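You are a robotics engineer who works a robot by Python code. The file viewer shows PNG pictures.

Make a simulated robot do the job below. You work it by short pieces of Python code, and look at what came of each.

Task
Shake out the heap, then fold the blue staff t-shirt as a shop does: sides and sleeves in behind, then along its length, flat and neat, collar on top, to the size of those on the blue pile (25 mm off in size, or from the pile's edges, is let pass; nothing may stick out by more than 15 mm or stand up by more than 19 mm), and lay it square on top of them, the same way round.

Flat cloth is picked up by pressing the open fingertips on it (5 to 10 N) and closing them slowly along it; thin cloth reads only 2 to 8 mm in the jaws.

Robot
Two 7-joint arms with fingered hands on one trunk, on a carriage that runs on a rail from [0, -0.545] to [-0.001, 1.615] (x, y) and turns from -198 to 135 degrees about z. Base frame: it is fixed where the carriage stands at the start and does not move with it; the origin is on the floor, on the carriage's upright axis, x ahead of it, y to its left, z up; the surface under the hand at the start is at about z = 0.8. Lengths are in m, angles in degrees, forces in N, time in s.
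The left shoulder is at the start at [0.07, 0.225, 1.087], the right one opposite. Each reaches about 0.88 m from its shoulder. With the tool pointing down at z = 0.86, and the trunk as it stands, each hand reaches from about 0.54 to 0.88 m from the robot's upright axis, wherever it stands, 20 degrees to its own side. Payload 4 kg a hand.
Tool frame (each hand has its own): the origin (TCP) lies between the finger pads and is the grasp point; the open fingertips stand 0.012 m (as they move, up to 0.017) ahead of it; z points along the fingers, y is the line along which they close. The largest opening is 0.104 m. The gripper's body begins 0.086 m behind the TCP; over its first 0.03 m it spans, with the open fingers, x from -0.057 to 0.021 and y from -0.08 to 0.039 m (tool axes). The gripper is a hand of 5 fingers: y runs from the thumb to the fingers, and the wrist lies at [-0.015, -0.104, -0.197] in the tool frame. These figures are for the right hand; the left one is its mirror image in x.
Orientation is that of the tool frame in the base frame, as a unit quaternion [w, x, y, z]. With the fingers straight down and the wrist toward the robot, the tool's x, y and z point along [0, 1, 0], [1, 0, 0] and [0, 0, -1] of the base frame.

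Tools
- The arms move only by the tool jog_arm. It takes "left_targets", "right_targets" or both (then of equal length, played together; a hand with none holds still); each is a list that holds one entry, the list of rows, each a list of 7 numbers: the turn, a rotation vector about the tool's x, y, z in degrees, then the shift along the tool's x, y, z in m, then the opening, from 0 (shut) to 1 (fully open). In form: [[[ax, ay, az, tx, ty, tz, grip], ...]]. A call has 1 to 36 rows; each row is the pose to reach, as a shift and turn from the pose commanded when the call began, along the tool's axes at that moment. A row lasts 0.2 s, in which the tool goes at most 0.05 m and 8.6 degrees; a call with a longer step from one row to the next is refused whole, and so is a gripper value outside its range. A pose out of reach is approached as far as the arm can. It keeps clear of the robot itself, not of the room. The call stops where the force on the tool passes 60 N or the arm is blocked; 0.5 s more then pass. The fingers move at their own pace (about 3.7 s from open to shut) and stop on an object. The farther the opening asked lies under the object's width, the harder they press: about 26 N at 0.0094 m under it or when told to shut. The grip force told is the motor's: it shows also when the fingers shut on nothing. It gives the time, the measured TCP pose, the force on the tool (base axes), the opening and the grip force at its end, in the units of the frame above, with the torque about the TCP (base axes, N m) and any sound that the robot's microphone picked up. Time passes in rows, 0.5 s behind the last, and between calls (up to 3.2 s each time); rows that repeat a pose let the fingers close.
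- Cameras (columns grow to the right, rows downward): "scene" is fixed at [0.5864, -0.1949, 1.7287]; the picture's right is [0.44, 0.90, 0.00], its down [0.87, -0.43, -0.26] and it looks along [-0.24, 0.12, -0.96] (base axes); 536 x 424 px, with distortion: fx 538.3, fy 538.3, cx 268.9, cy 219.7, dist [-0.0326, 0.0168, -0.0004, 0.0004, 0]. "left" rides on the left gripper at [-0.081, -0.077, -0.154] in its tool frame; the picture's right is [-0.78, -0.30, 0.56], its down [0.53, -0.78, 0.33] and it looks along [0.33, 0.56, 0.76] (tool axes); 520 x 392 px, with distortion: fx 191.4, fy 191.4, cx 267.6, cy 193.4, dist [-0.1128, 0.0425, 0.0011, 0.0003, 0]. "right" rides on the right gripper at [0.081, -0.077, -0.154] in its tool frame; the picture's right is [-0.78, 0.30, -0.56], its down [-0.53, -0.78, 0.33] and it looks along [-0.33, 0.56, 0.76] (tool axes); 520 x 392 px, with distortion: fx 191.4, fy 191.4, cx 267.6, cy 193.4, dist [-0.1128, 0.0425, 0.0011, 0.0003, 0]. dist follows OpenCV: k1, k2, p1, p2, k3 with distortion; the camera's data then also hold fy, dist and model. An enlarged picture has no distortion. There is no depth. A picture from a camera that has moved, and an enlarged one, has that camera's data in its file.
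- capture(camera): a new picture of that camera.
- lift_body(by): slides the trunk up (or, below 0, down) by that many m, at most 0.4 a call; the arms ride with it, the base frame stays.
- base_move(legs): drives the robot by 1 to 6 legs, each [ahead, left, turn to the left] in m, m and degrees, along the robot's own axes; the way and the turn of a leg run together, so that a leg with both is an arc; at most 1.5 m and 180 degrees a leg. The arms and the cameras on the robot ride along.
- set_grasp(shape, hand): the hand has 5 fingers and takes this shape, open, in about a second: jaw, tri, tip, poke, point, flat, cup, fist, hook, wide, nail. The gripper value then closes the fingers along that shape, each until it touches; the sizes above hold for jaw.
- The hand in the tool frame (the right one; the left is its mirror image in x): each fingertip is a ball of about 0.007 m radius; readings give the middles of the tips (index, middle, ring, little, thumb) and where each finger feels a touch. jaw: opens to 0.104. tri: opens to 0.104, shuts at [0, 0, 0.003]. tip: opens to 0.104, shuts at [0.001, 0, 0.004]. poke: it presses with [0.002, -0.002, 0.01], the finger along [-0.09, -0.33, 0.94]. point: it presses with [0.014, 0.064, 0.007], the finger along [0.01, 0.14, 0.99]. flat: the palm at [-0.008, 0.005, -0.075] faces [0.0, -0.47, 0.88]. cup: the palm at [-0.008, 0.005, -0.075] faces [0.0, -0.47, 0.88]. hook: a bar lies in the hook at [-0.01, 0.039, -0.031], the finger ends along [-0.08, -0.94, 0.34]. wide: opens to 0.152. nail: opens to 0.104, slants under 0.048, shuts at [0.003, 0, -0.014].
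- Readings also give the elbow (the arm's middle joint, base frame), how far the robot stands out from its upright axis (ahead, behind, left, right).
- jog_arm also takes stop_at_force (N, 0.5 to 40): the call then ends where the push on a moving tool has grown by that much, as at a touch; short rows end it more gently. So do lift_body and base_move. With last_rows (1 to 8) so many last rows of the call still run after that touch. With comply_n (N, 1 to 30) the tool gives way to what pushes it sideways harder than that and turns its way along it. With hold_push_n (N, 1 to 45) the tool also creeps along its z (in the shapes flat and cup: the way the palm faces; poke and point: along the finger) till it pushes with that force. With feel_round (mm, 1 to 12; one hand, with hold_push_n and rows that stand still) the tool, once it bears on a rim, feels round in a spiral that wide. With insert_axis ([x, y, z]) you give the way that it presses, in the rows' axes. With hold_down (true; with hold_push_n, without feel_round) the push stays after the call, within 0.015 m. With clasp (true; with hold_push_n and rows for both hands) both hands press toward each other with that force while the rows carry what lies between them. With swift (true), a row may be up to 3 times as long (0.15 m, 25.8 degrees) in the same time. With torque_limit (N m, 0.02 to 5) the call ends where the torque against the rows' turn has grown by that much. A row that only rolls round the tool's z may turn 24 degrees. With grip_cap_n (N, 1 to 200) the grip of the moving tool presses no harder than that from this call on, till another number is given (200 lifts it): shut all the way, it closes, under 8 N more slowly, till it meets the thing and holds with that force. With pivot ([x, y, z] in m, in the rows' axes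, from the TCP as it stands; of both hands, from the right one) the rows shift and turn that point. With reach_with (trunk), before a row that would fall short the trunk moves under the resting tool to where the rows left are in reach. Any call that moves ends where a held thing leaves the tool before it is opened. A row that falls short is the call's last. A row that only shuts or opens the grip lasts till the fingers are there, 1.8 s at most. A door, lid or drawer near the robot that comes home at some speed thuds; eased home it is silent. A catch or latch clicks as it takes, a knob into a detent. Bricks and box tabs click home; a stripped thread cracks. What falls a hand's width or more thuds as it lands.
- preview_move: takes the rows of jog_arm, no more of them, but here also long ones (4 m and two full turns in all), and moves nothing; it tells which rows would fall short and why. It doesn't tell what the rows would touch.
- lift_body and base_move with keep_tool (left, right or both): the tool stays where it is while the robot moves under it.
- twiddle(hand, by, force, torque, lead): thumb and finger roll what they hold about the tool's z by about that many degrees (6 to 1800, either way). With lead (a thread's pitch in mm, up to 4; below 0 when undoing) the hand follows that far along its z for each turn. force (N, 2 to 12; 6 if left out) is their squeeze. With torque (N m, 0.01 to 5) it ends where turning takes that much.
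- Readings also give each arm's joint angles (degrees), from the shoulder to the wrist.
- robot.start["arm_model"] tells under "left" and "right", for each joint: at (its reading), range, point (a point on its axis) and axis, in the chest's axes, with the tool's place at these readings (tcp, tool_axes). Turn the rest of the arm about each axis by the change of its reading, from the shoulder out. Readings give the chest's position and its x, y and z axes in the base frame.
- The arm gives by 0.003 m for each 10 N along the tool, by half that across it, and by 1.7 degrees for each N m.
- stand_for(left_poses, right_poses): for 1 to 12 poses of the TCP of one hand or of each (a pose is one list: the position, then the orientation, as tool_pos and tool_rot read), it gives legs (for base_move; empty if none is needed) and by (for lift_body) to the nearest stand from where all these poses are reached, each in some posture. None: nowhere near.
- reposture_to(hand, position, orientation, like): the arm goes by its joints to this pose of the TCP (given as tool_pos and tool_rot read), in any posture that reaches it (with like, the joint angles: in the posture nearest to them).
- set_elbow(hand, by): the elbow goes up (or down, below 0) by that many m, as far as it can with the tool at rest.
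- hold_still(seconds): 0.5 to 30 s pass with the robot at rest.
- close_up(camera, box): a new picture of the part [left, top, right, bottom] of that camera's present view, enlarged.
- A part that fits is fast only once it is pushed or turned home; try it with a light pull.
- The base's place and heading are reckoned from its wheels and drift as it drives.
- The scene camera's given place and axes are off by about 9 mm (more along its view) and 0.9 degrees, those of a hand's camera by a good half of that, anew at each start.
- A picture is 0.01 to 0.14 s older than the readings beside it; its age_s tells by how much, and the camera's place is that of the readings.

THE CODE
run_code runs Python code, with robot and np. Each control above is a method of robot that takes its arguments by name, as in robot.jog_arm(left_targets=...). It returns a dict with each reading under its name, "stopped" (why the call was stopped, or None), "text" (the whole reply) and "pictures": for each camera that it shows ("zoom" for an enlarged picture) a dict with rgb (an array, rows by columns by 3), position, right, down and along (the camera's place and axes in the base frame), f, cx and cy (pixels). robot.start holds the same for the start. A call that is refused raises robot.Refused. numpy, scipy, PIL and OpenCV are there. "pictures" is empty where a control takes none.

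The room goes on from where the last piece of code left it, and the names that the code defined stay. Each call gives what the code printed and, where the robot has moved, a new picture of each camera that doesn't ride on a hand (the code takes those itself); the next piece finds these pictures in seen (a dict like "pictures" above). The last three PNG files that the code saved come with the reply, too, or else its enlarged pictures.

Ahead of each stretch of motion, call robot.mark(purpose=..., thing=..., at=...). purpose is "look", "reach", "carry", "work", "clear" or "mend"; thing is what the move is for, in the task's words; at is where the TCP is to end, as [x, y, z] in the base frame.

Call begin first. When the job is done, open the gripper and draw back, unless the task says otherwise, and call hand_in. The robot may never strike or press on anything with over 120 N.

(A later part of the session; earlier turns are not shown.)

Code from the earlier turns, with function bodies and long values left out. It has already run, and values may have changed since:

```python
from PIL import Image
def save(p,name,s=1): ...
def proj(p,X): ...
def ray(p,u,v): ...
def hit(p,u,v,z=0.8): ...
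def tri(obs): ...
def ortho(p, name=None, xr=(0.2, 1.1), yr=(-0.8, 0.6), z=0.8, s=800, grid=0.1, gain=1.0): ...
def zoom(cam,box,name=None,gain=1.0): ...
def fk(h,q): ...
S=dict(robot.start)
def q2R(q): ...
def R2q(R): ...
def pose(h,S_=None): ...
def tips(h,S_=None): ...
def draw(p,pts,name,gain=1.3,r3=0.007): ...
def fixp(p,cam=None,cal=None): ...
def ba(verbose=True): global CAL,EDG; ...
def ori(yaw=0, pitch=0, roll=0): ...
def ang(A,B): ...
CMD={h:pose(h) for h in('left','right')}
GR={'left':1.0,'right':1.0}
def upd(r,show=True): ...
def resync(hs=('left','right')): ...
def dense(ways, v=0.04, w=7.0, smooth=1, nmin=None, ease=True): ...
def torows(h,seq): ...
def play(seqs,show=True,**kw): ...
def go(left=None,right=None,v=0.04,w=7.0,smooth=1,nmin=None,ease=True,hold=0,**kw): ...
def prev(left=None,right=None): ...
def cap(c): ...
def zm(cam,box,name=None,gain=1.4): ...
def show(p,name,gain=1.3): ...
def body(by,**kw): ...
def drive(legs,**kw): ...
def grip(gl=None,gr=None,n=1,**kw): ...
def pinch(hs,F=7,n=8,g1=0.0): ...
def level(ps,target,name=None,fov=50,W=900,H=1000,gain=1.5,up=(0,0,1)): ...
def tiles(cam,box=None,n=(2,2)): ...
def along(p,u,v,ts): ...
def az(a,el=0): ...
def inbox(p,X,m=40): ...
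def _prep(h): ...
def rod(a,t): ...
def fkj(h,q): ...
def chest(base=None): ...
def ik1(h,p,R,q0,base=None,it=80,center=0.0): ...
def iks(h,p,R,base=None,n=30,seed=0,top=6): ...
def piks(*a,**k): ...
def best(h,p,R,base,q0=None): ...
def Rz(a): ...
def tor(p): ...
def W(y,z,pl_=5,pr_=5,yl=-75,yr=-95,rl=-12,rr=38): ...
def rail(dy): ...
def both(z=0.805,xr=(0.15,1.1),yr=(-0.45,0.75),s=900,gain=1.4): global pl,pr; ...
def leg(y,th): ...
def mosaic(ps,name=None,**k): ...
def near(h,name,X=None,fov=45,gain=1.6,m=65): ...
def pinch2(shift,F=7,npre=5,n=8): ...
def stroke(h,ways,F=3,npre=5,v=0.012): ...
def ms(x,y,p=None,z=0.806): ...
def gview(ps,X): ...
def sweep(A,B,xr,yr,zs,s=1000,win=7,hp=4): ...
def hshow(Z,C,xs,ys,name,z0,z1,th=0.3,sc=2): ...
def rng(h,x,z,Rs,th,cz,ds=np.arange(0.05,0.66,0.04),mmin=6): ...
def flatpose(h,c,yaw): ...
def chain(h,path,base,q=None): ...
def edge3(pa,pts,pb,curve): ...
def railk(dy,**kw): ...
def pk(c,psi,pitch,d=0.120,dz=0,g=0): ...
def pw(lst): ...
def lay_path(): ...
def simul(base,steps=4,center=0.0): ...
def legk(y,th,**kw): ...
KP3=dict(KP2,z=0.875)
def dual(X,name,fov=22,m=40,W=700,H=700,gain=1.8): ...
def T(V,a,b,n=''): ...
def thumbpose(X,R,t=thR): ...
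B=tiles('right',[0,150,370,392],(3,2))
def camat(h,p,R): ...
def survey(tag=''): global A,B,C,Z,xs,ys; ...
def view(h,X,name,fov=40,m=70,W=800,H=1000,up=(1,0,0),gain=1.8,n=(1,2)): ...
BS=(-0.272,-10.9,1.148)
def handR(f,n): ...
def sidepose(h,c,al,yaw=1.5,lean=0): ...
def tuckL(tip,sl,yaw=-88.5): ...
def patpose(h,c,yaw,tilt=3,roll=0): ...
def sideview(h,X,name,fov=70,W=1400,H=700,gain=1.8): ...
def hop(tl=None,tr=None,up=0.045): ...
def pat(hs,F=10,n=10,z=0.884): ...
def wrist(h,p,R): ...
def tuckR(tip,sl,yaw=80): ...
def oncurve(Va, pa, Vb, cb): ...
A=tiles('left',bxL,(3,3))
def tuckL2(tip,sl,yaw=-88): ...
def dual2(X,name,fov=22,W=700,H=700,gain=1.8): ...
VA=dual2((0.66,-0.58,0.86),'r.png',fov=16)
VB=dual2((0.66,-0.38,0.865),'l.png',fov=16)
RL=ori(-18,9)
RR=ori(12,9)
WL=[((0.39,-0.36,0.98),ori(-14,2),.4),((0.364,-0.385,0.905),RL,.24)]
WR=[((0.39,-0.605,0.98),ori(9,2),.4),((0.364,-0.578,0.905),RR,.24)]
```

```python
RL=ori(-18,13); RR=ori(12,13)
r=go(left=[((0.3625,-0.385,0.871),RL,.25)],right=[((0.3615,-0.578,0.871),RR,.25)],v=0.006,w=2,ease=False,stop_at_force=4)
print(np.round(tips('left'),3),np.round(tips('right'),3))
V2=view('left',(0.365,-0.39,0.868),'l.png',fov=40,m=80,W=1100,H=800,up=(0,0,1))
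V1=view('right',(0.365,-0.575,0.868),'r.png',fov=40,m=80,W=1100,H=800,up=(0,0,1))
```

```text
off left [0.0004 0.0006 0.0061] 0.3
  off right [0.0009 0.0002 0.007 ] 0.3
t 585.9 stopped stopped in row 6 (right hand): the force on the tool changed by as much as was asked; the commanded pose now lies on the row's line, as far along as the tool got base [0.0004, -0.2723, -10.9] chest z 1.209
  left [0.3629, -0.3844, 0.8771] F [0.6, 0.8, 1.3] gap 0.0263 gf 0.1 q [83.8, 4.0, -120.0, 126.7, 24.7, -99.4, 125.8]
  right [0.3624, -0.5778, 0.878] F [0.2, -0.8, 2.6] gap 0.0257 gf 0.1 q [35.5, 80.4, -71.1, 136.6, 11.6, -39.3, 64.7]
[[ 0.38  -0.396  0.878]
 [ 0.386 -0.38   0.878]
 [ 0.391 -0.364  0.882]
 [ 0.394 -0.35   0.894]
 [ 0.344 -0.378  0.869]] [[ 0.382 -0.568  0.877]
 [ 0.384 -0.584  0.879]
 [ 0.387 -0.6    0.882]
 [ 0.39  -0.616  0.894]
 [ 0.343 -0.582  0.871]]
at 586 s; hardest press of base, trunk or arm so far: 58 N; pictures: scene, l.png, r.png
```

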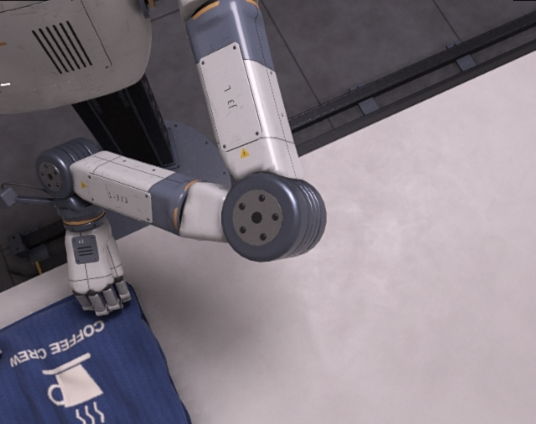

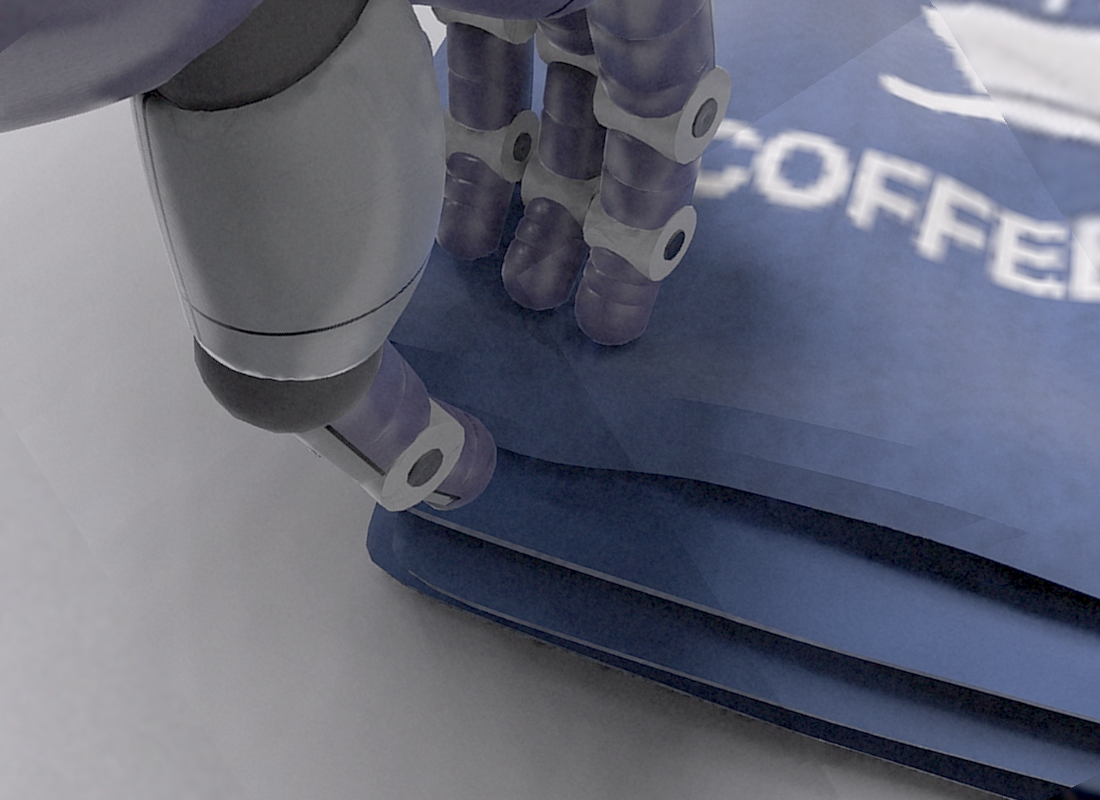

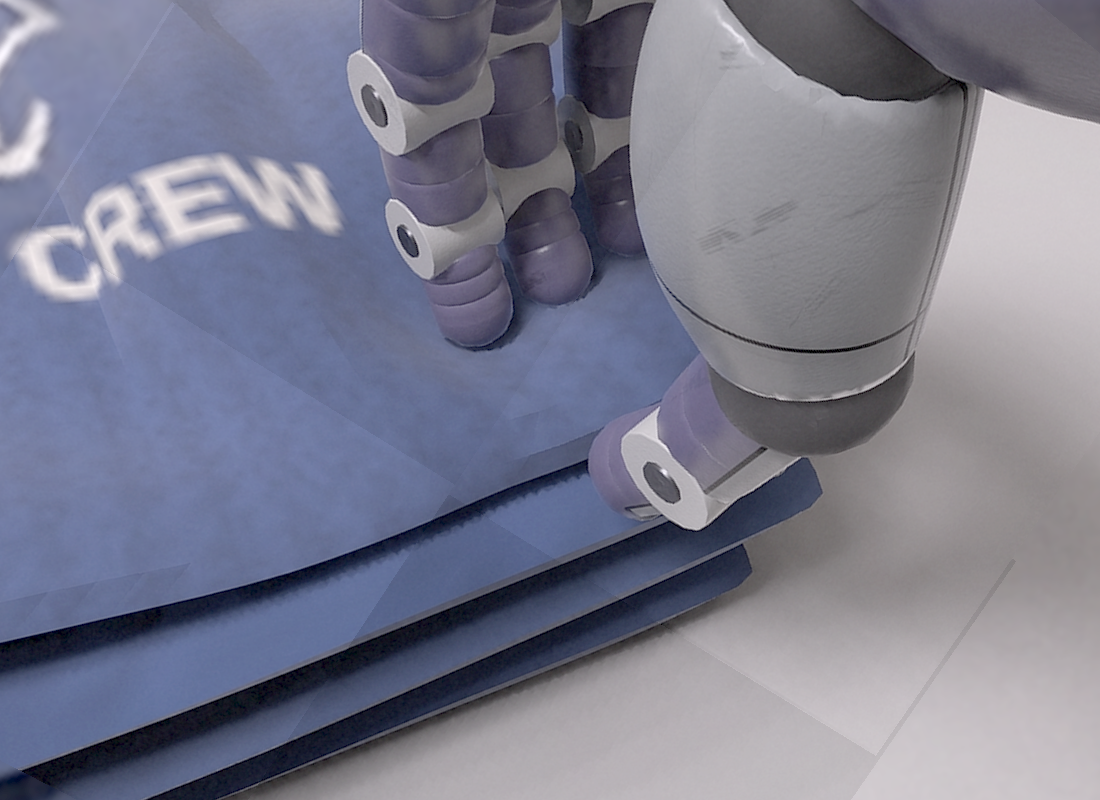

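```python
print(S['left_touch'],S['right_touch'],S['left_fingertips'][4],S['right_fingertips'][4])
print(r['text'][-900:])
VLr=view('right',(0.358,-0.39,0.865),'r.png',fov=26,m=50,W=1100,H=800,up=(0,0,1))
VRl=view('left',(0.358,-0.575,0.865),'l.png',fov=26,m=50,W=1100,H=800,up=(0,0,1))
```

```text
[None, [0.0112, 0.0934, -0.0402], None, None, None] [None, None, None, [-0.0543, 0.0715, -0.0306], None] [0.0006, -0.0215, 0.0034] [0.0002, -0.0206, 0.003]
sp_force: 0.1
right_shape: jaw
right_fingertips: [[0.0056, 0.0201, 0.0054], [-0.0107, 0.0196, 0.0032], [-0.0266, 0.0196, -0.0001], [-0.0432, 0.0226, -0.0116], [0.0002, -0.0206, 0.003]]
right_joint angles: [35.5, 80.4, -71.1, 136.6, 11.6, -39.3, 64.7]
right_elbow: [0.01, -0.838, 1.151]
left joints allow a turn about the tool's z of: [190.0, -50.0]
right joints allow a turn about the tool's z of: [80.0, -20.0]
trunk travel left (down, up): [-0.704, 0.236]
robot x, y, heading: [0.0004, -0.2723, -10.9]
stands out: [0.48, 0.53, 2.09, 0.63]
chest position: [-0.0001, -0.2684, 1.209]
chest axes: [[0.9814, -0.1918, 0.0004], [0.1918, 0.9814, -0.0001], [-0.0004, 0.0001, 1.0]]
hardest press of base, trunk or arm so far: 58 N
stops so far: 1
stopped in row 6 (right hand): the force on the tool changed by as much as was asked; the commanded pose now lies on the row's line, as far along as the tool got
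at 586 s; hardest press of base, trunk or arm so far: 58 N; pictures: r.png, l.png
```

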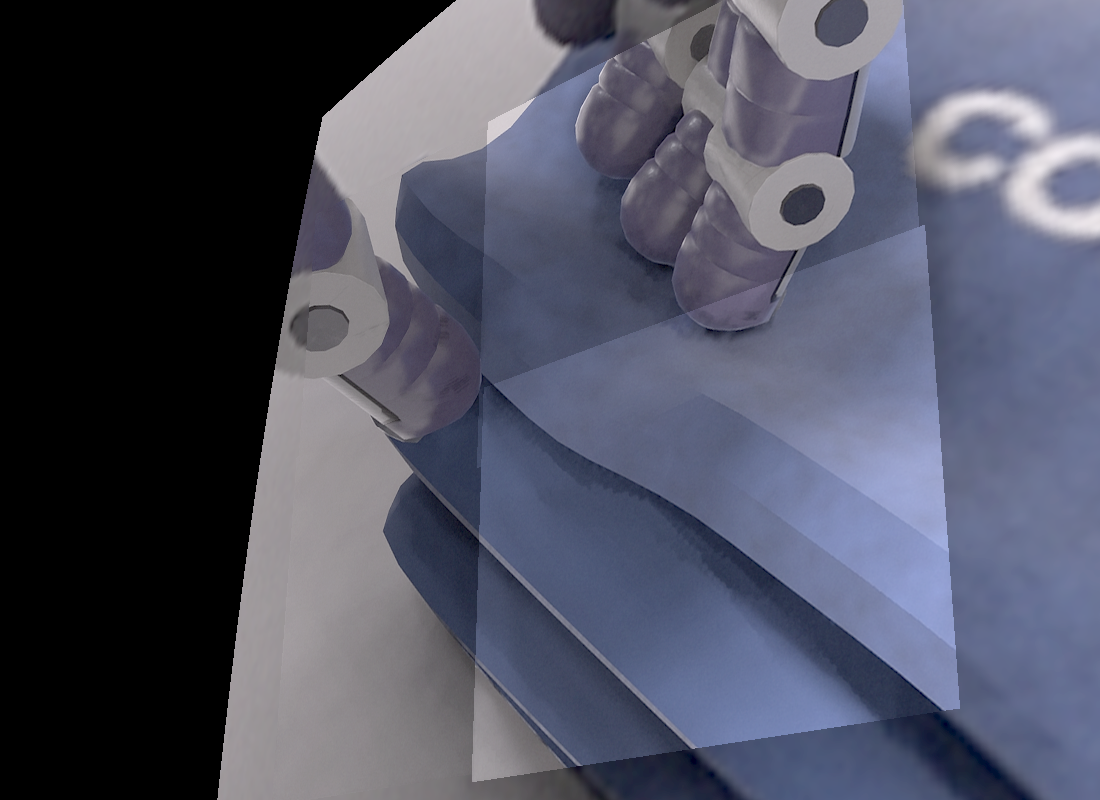

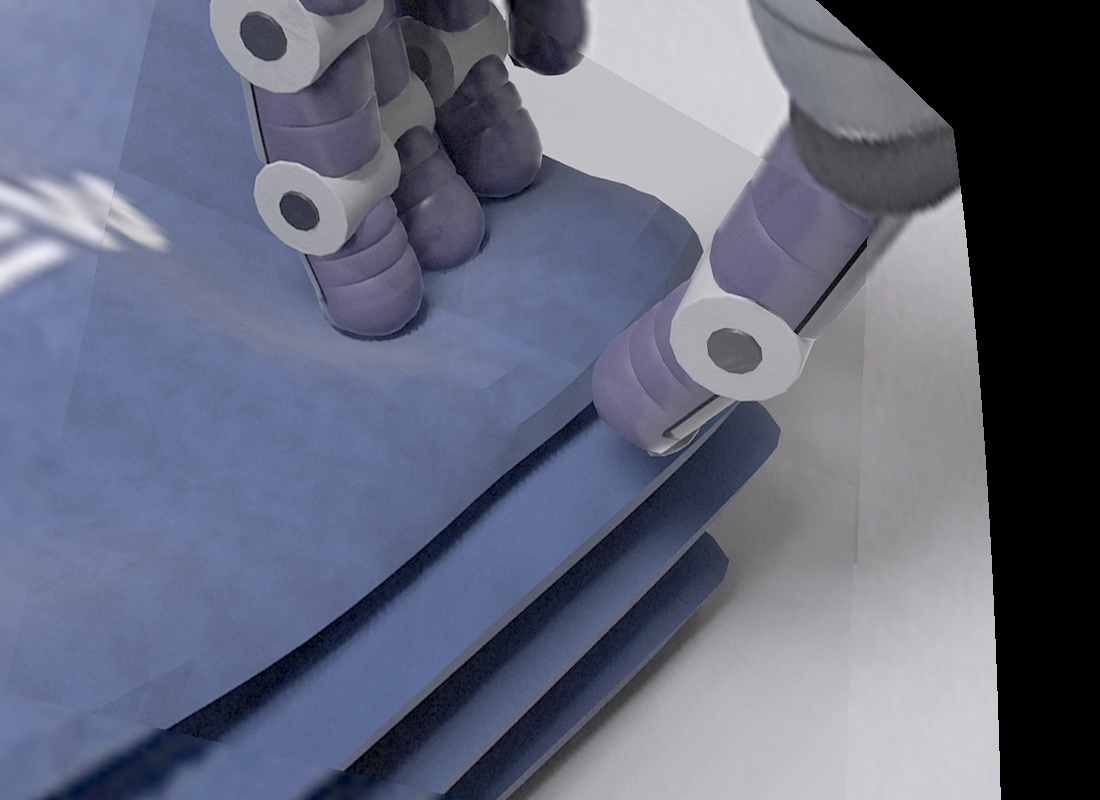

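```python
RL=ori(-18,21); RR=ori(12,22)
WL=[((0.3615,-0.385,0.8725),RL,.25)]; WR=[((0.3605,-0.578,0.8735),RR,.25)]
prev(left=WL,right=WR)
r=go(left=WL,right=WR,v=0.003,w=2.2,ease=False,stop_at_force=5)
print(np.round(tips('left'),3),np.round(tips('right'),3),S['left_touch'],S['right_touch'])
VLr=view('right',(0.358,-0.39,0.865),'r.png',fov=26,m=50,W=1100,H=800,up=(0,0,1))
VRl=view('left',(0.358,-0.575,0.865),'l.png',fov=26,m=50,W=1100,H=800,up=(0,0,1))
```

```text
every row is in reach
left fingertips at the last pose, as now bent (base frame): [[0.379, -0.397, 0.875], [0.384, -0.382, 0.875], [0.389, -0.365, 0.879], [0.391, -0.35, 0.891], [0.344, -0.38, 0.862]]
right fingertips at the last pose, as now bent (base frame): [[0.379, -0.569, 0.875], [0.382, -0.585, 0.876], [0.384, -0.601, 0.88], [0.386, -0.617, 0.892], [0.342, -0.583, 0.863]]
t 587.7 stopped None base [0.0004, -0.2723, -10.9] chest z 1.2091
  left [0.3609, -0.3854, 0.8736] F [0.0, 0.7, 3.4] gap 0.0268 gf 0.1 q [80.7, 1.5, -124.2, 126.6, 15.3, -106.2, 128.6]
  right [0.3607, -0.5785, 0.874] F [0.6, 0.5, 3.5] gap 0.0252 gf 0.0 q [26.1, 82.1, -69.7, 135.9, -16.0, -34.3, 84.5]
[[ 0.379 -0.397  0.877]
 [ 0.384 -0.381  0.877]
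 [ 0.389 -0.365  0.881]
 [ 0.39  -0.35   0.893]
 [ 0.343 -0.379  0.863]] [[ 0.38  -0.569  0.876]
 [ 0.382 -0.585  0.878]
 [ 0.384 -0.601  0.882]
 [ 0.386 -0.617  0.893]
 [ 0.343 -0.582  0.864]] [None, None, None, None, [0.0052, -0.0229, 0.0108]] [None, None, None, [-0.0543, 0.0715, -0.0306], None]
at 588 s; hardest press of base, trunk or arm so far: 58 N; pictures: scene, r.png, l.png
```

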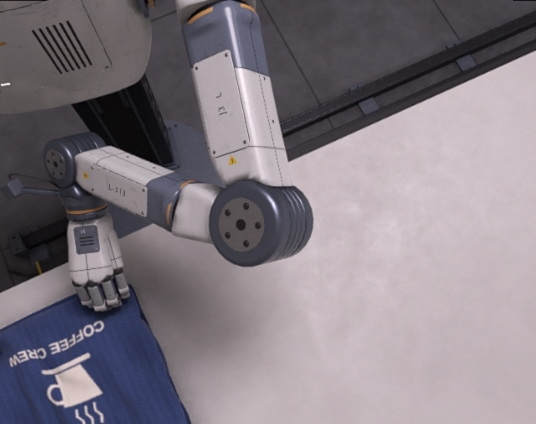

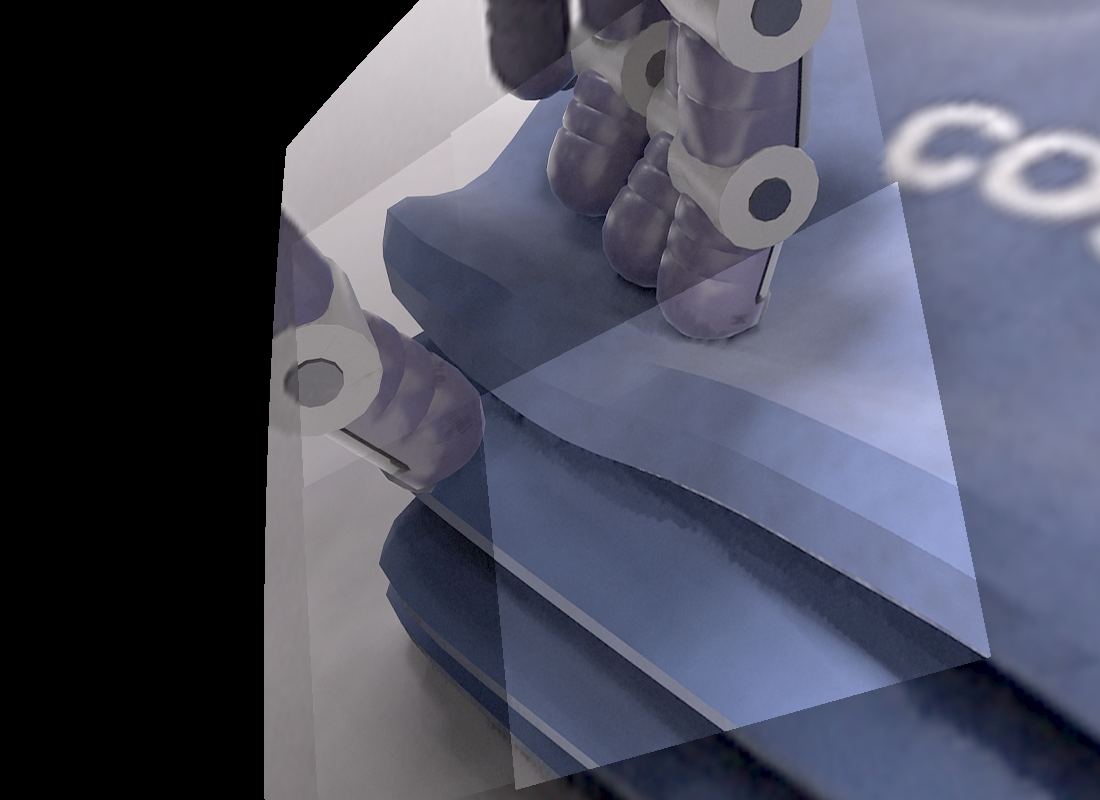

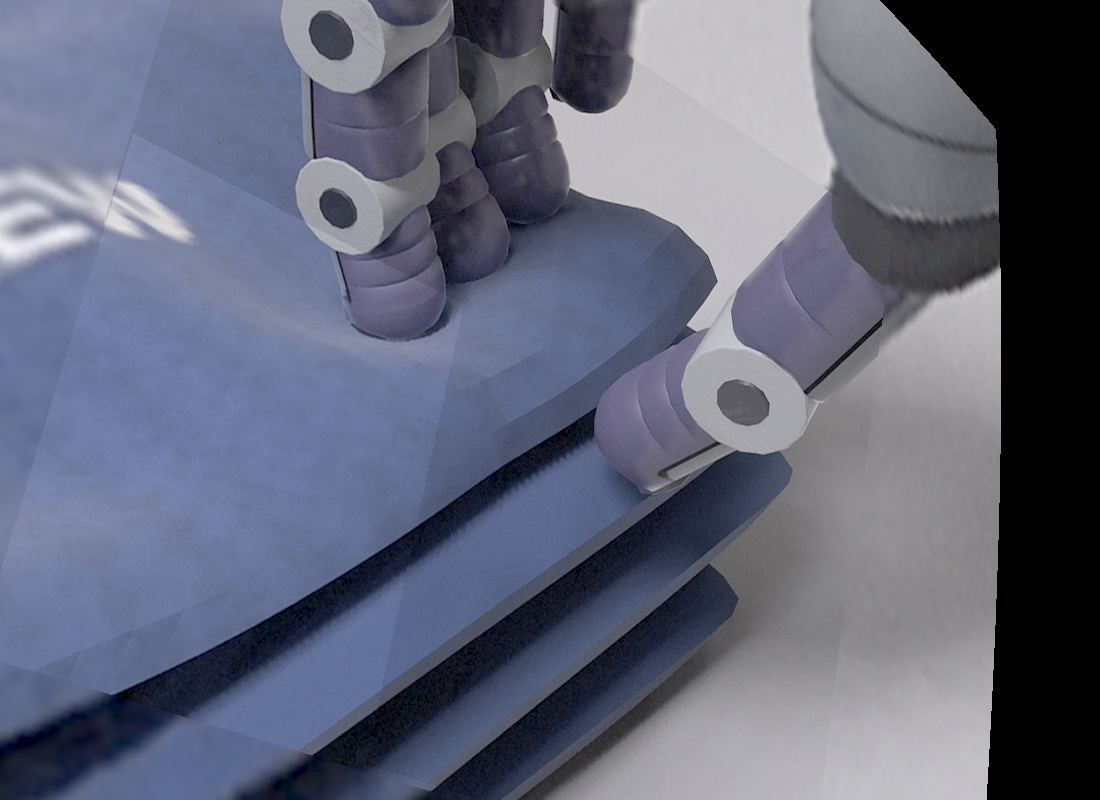

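```python
pL,RL=CMD['left']; pR,RR=CMD['right']
F0=view('left',(0.62,-0.55,0.865),'m.png',fov=24,m=50,W=1200,H=600,up=(0,0,1))
r=go(left=[(pL+[0.008,-0.0025,0.002],RL,0)],right=[(pR+[0.008,0.0015,0.002],RR,0)],nmin=6,ease=False,hold=3)
print(np.round(tips('left'),3),np.round(tips('right'),3))
VLr=view('right',(0.368,-0.39,0.87),'r.png',fov=26,m=50,W=1100,H=800,up=(0,0,1))
VRl=view('left',(0.368,-0.575,0.87),'l.png',fov=26,m=50,W=1100,H=800,up=(0,0,1))
```

```text
off left [-0.0002 -0.001   0.0026] 0.5
  off right [-0.001  -0.0005  0.0019] 0.5
t 590.3 stopped stopped in row 8 (left hand): the held thing left the tool; the commanded pose is now the measured one base [0.0004, -0.2723, -10.9] chest z 1.2091
  left [0.3693, -0.3885, 0.8771] F [0.9, 0.4, 5.6] gap 0.0 gf 18.7 q [81.5, 2.2, -123.5, 126.0, 15.6, -104.8, 127.6]
  right [0.3675, -0.577, 0.8774] F [-0.7, 0.3, 3.1] gap 0.0042 gf 25.8 q [27.4, 81.2, -69.5, 135.6, -12.8, -34.6, 82.0]
[[ 0.376 -0.397  0.875]
 [ 0.377 -0.379  0.873]
 [ 0.378 -0.361  0.876]
 [ 0.38  -0.348  0.889]
 [ 0.369 -0.388  0.874]] [[ 0.377 -0.567  0.878]
 [ 0.38  -0.586  0.879]
 [ 0.379 -0.603  0.879]
 [ 0.379 -0.617  0.892]
 [ 0.363 -0.576  0.874]]
at 591 s; hardest press of base, trunk or arm so far: 58 N; pictures: scene, m.png, r.png, l.png
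```

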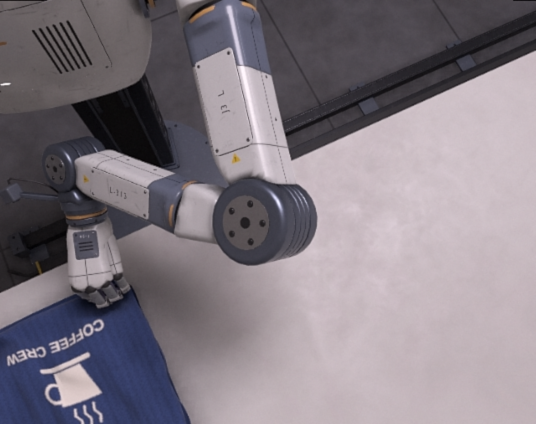

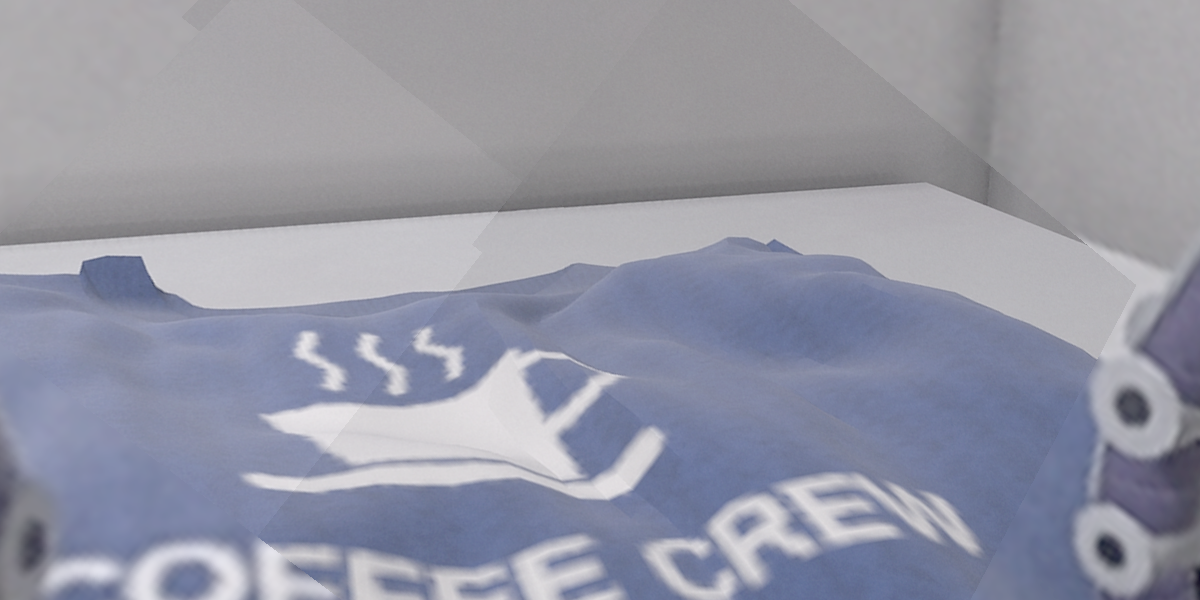

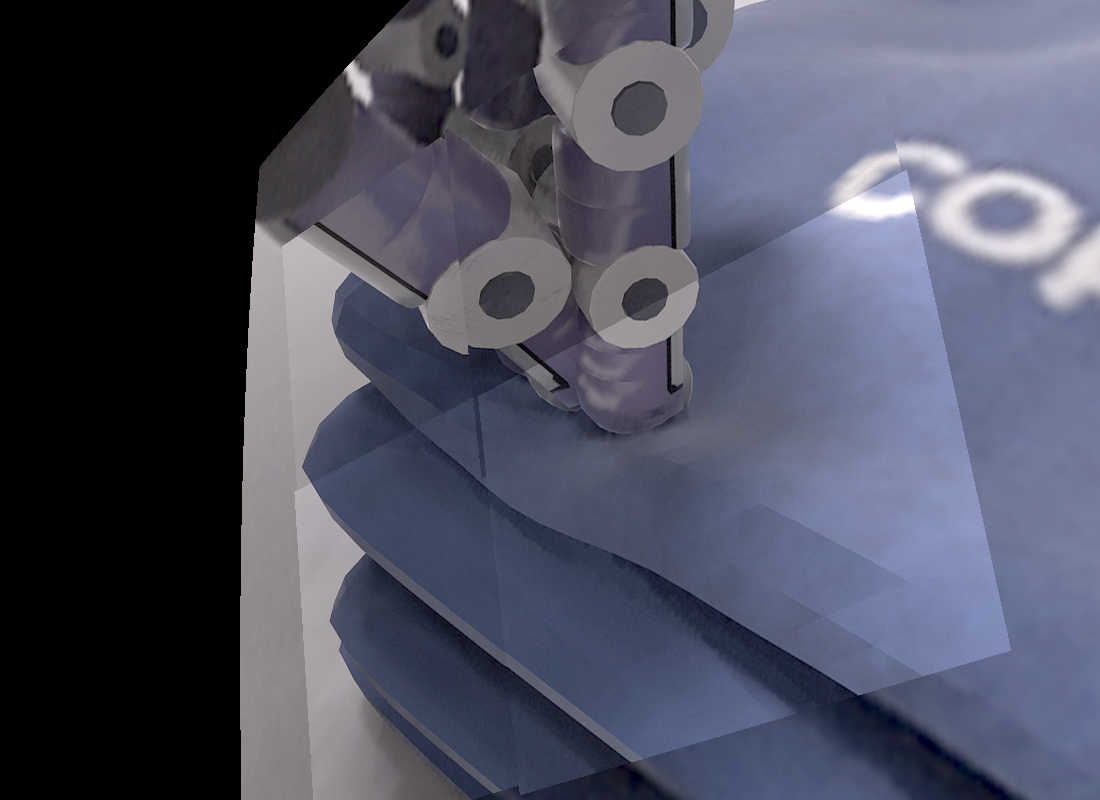

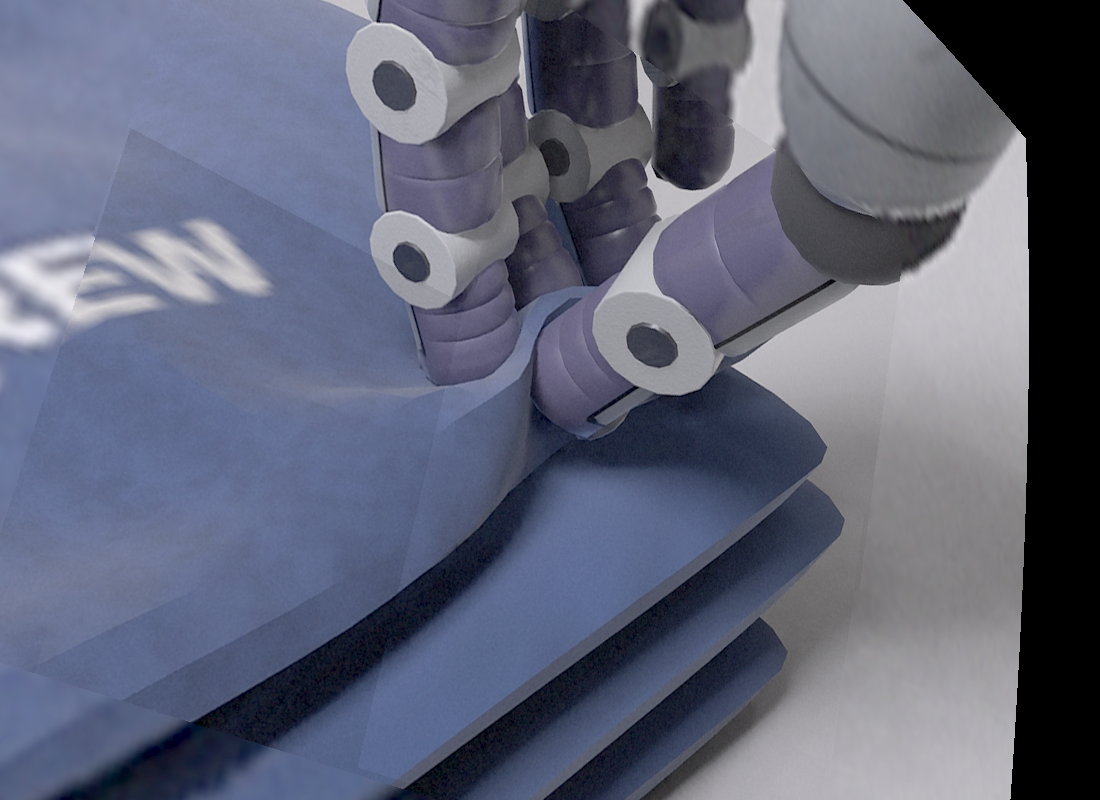

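```python
resync(); GR['right']=0.0
pL,RL=CMD['left']
RL2=ori(-18,24)
def bythumb(X,R,g):  # TCP for a thumb-centre position at opening g
    return np.array(X)-R@np.array([0.0003,-(0.008+0.052*g),0.0033])
robot.mark(purpose='mend',thing='blue staff t-shirt (left end of the fold, pinch missed)',at=[0.366,-0.395,0.878])
w1=(pL+[0,0,0.016],RL,0.02); w2=(bythumb((0.341,-0.388,0.880),RL2,.35),RL2,.35); w3=(bythumb((0.341,-0.388,0.8635),RL2,.35),RL2,.35)
prev(left=[w1,w2,w3])
r=go(left=[w1,w2,w3],v=0.008,w=3,ease=False,smooth=0,hold=1)
print(np.round(tips('left'),3),S['right_finger_gap'])
VLr=view('right',(0.362,-0.395,0.868),'r.png',fov=26,m=50,W=1100,H=800,up=(0,0,1))
```

```text
every row is in reach
left fingertips at the last pose, as now bent (base frame): [[0.366, -0.404, 0.872], [0.368, -0.385, 0.872], [0.371, -0.368, 0.875], [0.372, -0.354, 0.887], [0.366, -0.395, 0.874]]
t 593.6 stopped None base [0.0004, -0.2723, -10.9] chest z 1.209
  left [0.3618, -0.3947, 0.8751] F [0.8, 0.4, 0.8] gap 0.0343 gf 0.1 q [80.0, -1.3, -125.0, 124.7, 13.8, -109.0, 129.1]
  right [0.3675, -0.5765, 0.8779] F [-0.3, 1.0, 4.5] gap 0.0018 gf 26.0 q [27.5, 81.2, -69.4, 135.7, -12.7, -34.6, 81.9]
[[ 0.384 -0.409  0.881]
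 [ 0.389 -0.393  0.882]
 [ 0.393 -0.376  0.886]
 [ 0.395 -0.359  0.897]
 [ 0.34  -0.388  0.861]] 0.0018
at 594 s; hardest press of base, trunk or arm so far: 58 N; pictures: scene, r.png
```

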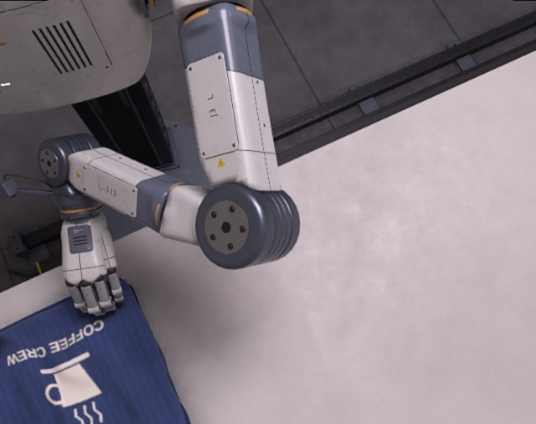

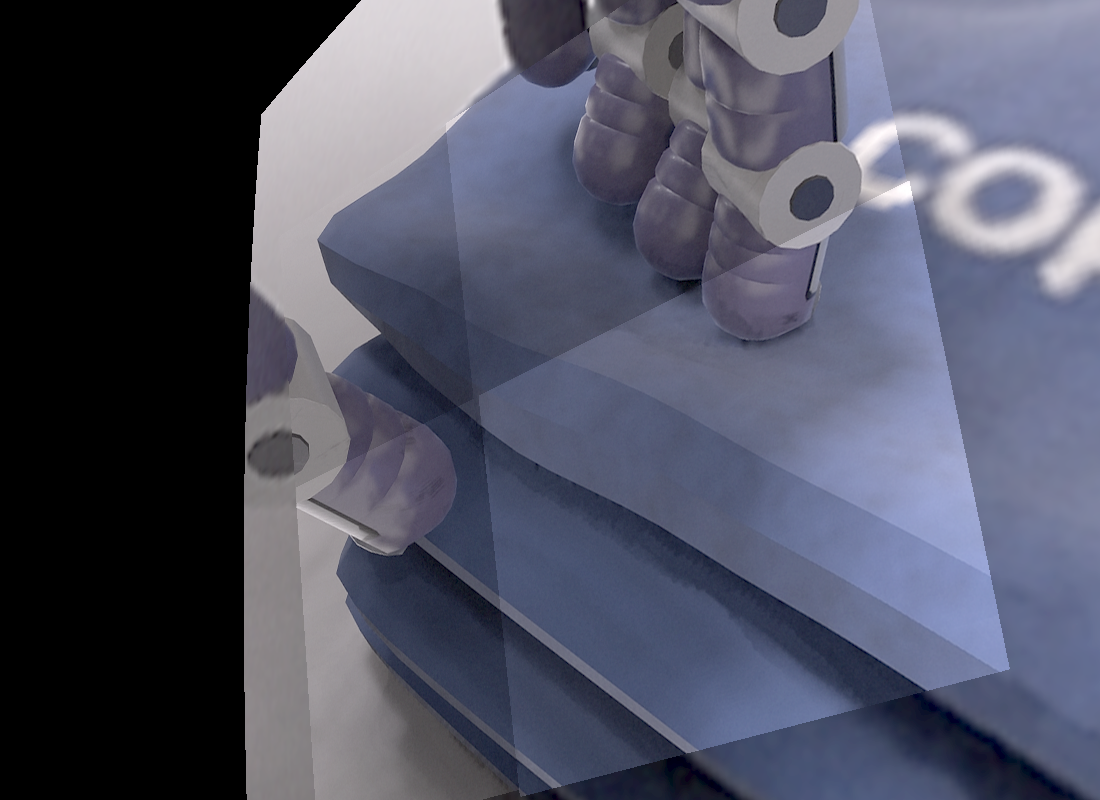

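```python
RL3=ori(-18,26)
def bythumb(X,R,g): return np.array(X)-R@np.array([0.0003,-(0.008+0.052*g),0.0033])+[0,0,0.0015]
w1=(bythumb((0.343,-0.389,0.8635),RL3,.48),RL3,.48); w2=(bythumb((0.361,-0.393,0.8630),RL3,.48),RL3,.48)
r=go(left=[w1,w2],v=0.004,w=2,ease=False,smooth=0,hold=1)
print(np.round(tips('left'),3),S['left_touch'])
VLr=view('right',(0.366,-0.40,0.868),'r.png',fov=26,m=50,W=1100,H=800,up=(0,0,1))
V2=view('left',(0.365,-0.395,0.868),'l.png',fov=36,m=70,W=1100,H=800,up=(0,0,1))
```

```text
t 595.5 stopped None base [0.0004, -0.2723, -10.9] chest z 1.2086
  left [0.386, -0.4014, 0.8807] F [-1.2, 1.5, 2.8] gap 0.0486 gf 0.1 q [75.4, 4.2, -119.9, 122.8, 6.5, -107.3, 119.8]
  right [0.368, -0.5768, 0.8778] F [1.3, 0.0, 4.0] gap 0.0018 gf 26.1 q [27.5, 81.2, -69.4, 135.7, -12.7, -34.6, 81.9]
[[ 0.412 -0.416  0.891]
 [ 0.418 -0.4    0.891]
 [ 0.422 -0.384  0.894]
 [ 0.423 -0.368  0.906]
 [ 0.358 -0.393  0.864]] [None, None, None, None, [0.0058, -0.0359, 0.011]]
at 596 s; hardest press of base, trunk or arm so far: 58 N; pictures: scene, r.png, l.png
```

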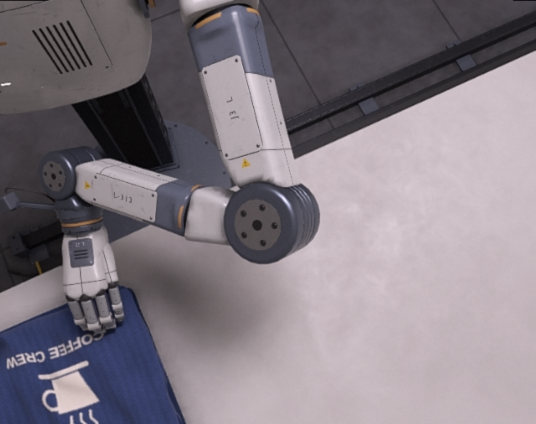

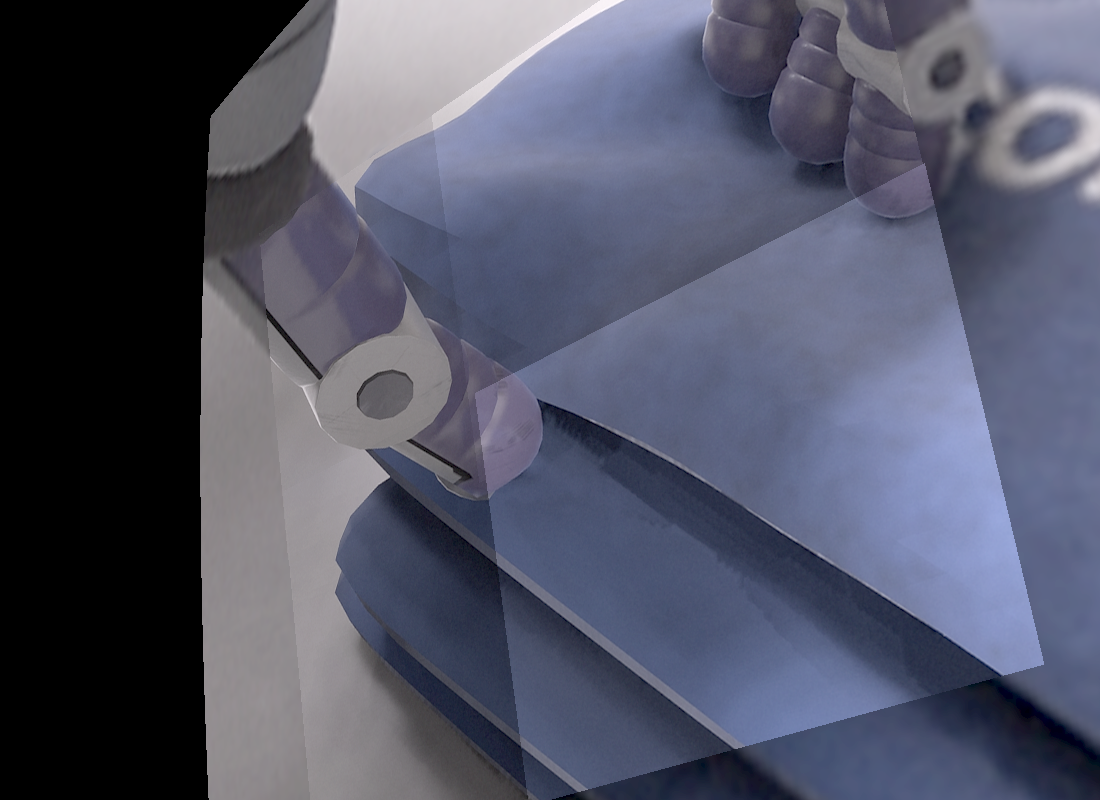

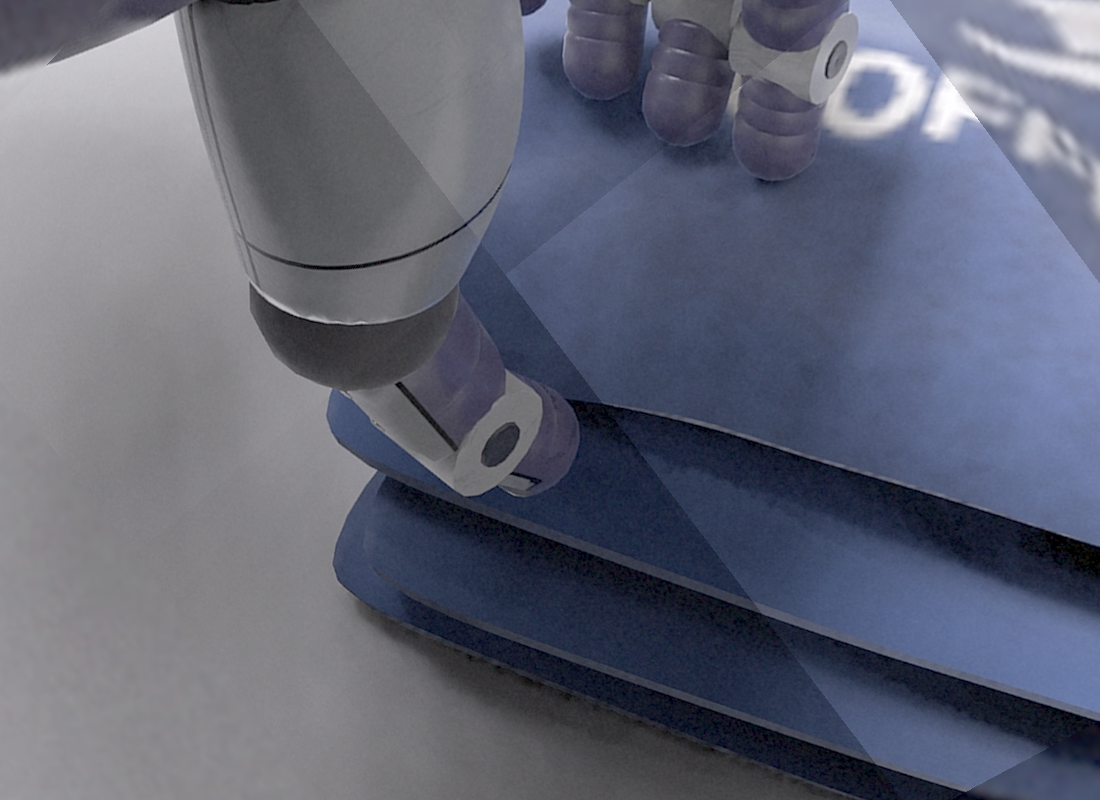

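```python
W_=[(bythumb((0.364,-0.394,0.8635),RL3,.24),RL3,.24),(bythumb((0.367,-0.395,0.865),RL3,0.0),RL3,0.0)]
r=go(left=W_,v=0.004,w=2,ease=False,smooth=0,hold=3)
print(np.round(tips('left'),3),S['left_touch'])
VLr=view('right',(0.366,-0.40,0.868),'r.png',fov=26,m=50,W=1100,H=800,up=(0,0,1))
sc=tiles('scene',[0,260,220,424],(2,2)); mosaic(sc,'m.png',**KP3);
```

```text
t 598.1 stopped None base [0.0004, -0.2723, -10.9] chest z 1.2099
  left [0.373, -0.3967, 0.8725] F [3.5, -1.1, 4.9] gap 0.0091 gf 26.3 q [65.6, 7.5, -115.6, 123.2, -3.7, -109.8, 111.0]
  right [0.3679, -0.5769, 0.8775] F [0.1, 0.0, 4.2] gap 0.0018 gf 25.8 q [27.3, 81.1, -69.5, 135.6, -13.0, -34.7, 82.1]
[[ 0.383 -0.404  0.874]
 [ 0.387 -0.39   0.875]
 [ 0.39  -0.372  0.876]
 [ 0.389 -0.357  0.887]
 [ 0.37  -0.397  0.872]] [None, None, None, None, [0.0058, -0.0359, 0.011]]
at 599 s; hardest press of base, trunk or arm so far: 58 N; pictures: scene, r.png, m.png
```

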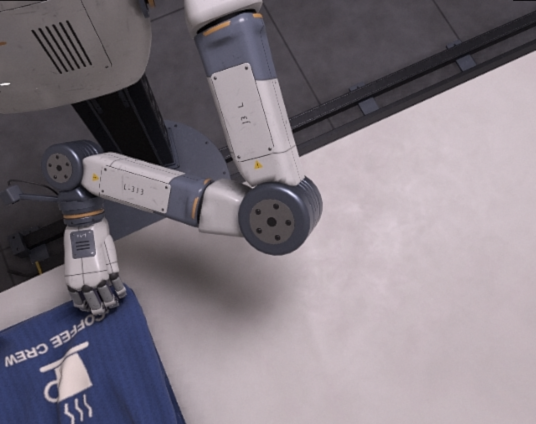

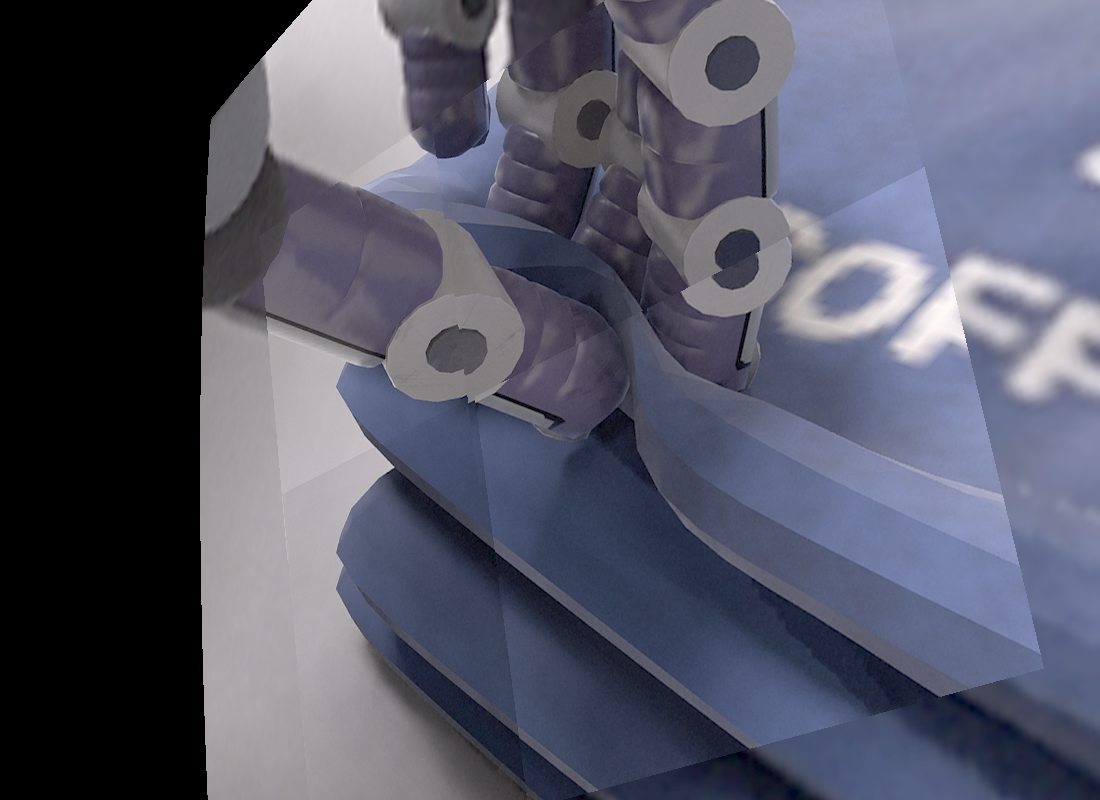

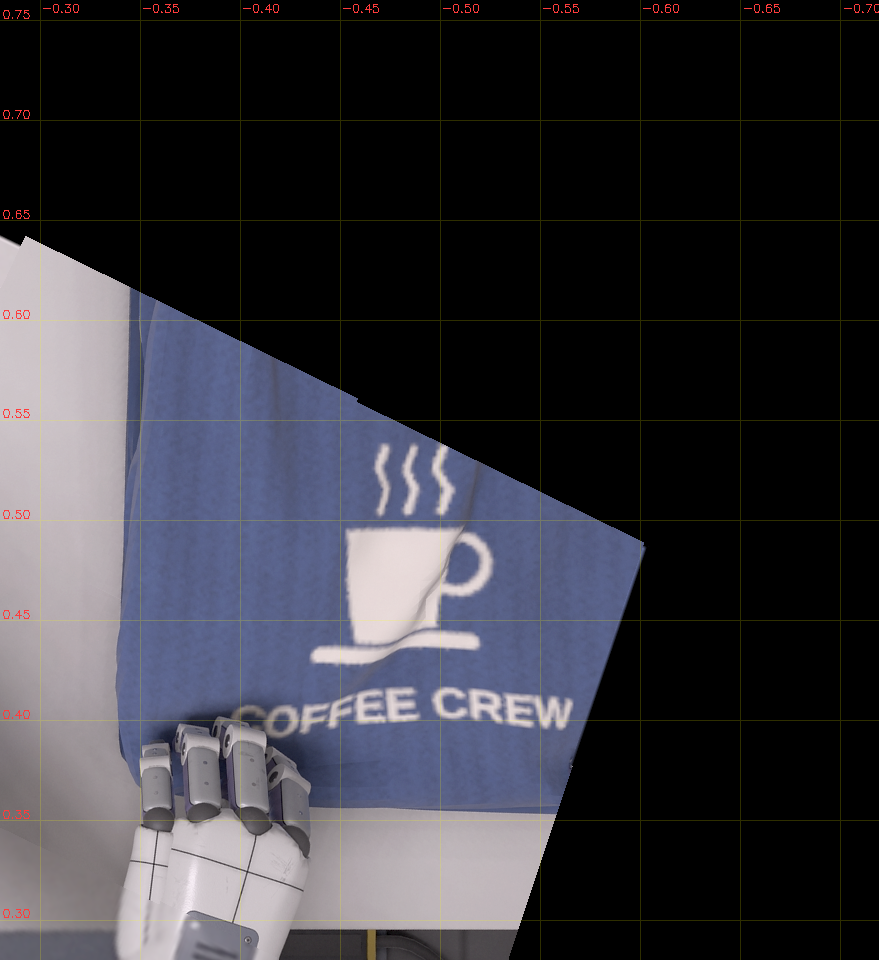

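```python
sc=tiles('scene',[90,260,220,424],(2,2))
VS0=level(sc,np.array([0.49,-0.35,0.865]),None,fov=20,W=400,H=1200,gain=1.8,up=(1,0,0))
resync(); GR['left']=0.0; GR['right']=0.0
pL,RL=CMD['left']; pR,RR=CMD['right']
WL=[(pL+[-0.002,0,0.009],ori(-18,23),0),(pL+[-0.038,0,0.008],ori(-18,14),0)]; WR=[(pR+[-0.002,0,0.007],ori(12,20),0),(pR+[-0.035,0,0.005],ori(12,12),0)]
prev(left=WL,right=WR)
robot.mark(purpose='work',thing='blue staff t-shirt (pull it toward the near edge)',at=[float(v) for v in WR[-1][0]])
r=go(left=WL,right=WR,v=0.006,w=2,ease=False)
print(np.round(tips('left'),3),np.round(tips('right'),3),S['right_elbow'])
sc=tiles('scene',[90,260,220,424],(2,2))
VS1=level(sc,np.array([0.49,-0.35,0.865]),None,fov=20,W=400,H=1200,gain=1.8,up=(1,0,0))
Image.fromarray(np.hstack([VS0['rgb'],VS1['rgb']])).save('r.png')
sc=tiles('scene',[0,260,220,424],(2,2)); mosaic(sc,'m.png',**KP3)
F1=view('left',(0.58,-0.52,0.865),'l.png',fov=34,m=70,W=1300,H=700,up=(0,0,1))
```

```text
every row is in reach
left fingertips at the last pose, as now bent (base frame): [[0.34, -0.412, 0.877], [0.349, -0.389, 0.878], [0.348, -0.372, 0.879], [0.349, -0.358, 0.892], [0.33, -0.399, 0.878]]
right fingertips at the last pose, as now bent (base frame): [[0.34, -0.57, 0.879], [0.345, -0.587, 0.879], [0.343, -0.604, 0.882], [0.345, -0.619, 0.894], [0.329, -0.579, 0.878]]
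t 601.4 stopped None base [0.0004, -0.2723, -10.9] chest z 1.2099
  left [0.3345, -0.3966, 0.8796] F [1.6, 0.0, 0.8] gap 0.0018 gf 11.8 q [63.2, 6.7, -107.1, 126.8, 8.9, -111.4, 106.6]
  right [0.3335, -0.5768, 0.881] F [1.4, 0.4, 1.1] gap 0.0018 gf 25.7 q [31.8, 84.5, -70.5, 140.6, 8.0, -38.9, 67.7]
[[ 0.344 -0.407  0.878]
 [ 0.347 -0.389  0.879]
 [ 0.346 -0.371  0.88 ]
 [ 0.35  -0.357  0.893]
 [ 0.332 -0.396  0.877]] [[ 0.34  -0.569  0.878]
 [ 0.346 -0.586  0.879]
 [ 0.343 -0.604  0.882]
 [ 0.346 -0.618  0.894]
 [ 0.33  -0.578  0.878]] [-0.007, -0.84, 1.17]
at 602 s; hardest press of base, trunk or arm so far: 58 N; pictures: scene, r.png, m.png, l.png
```

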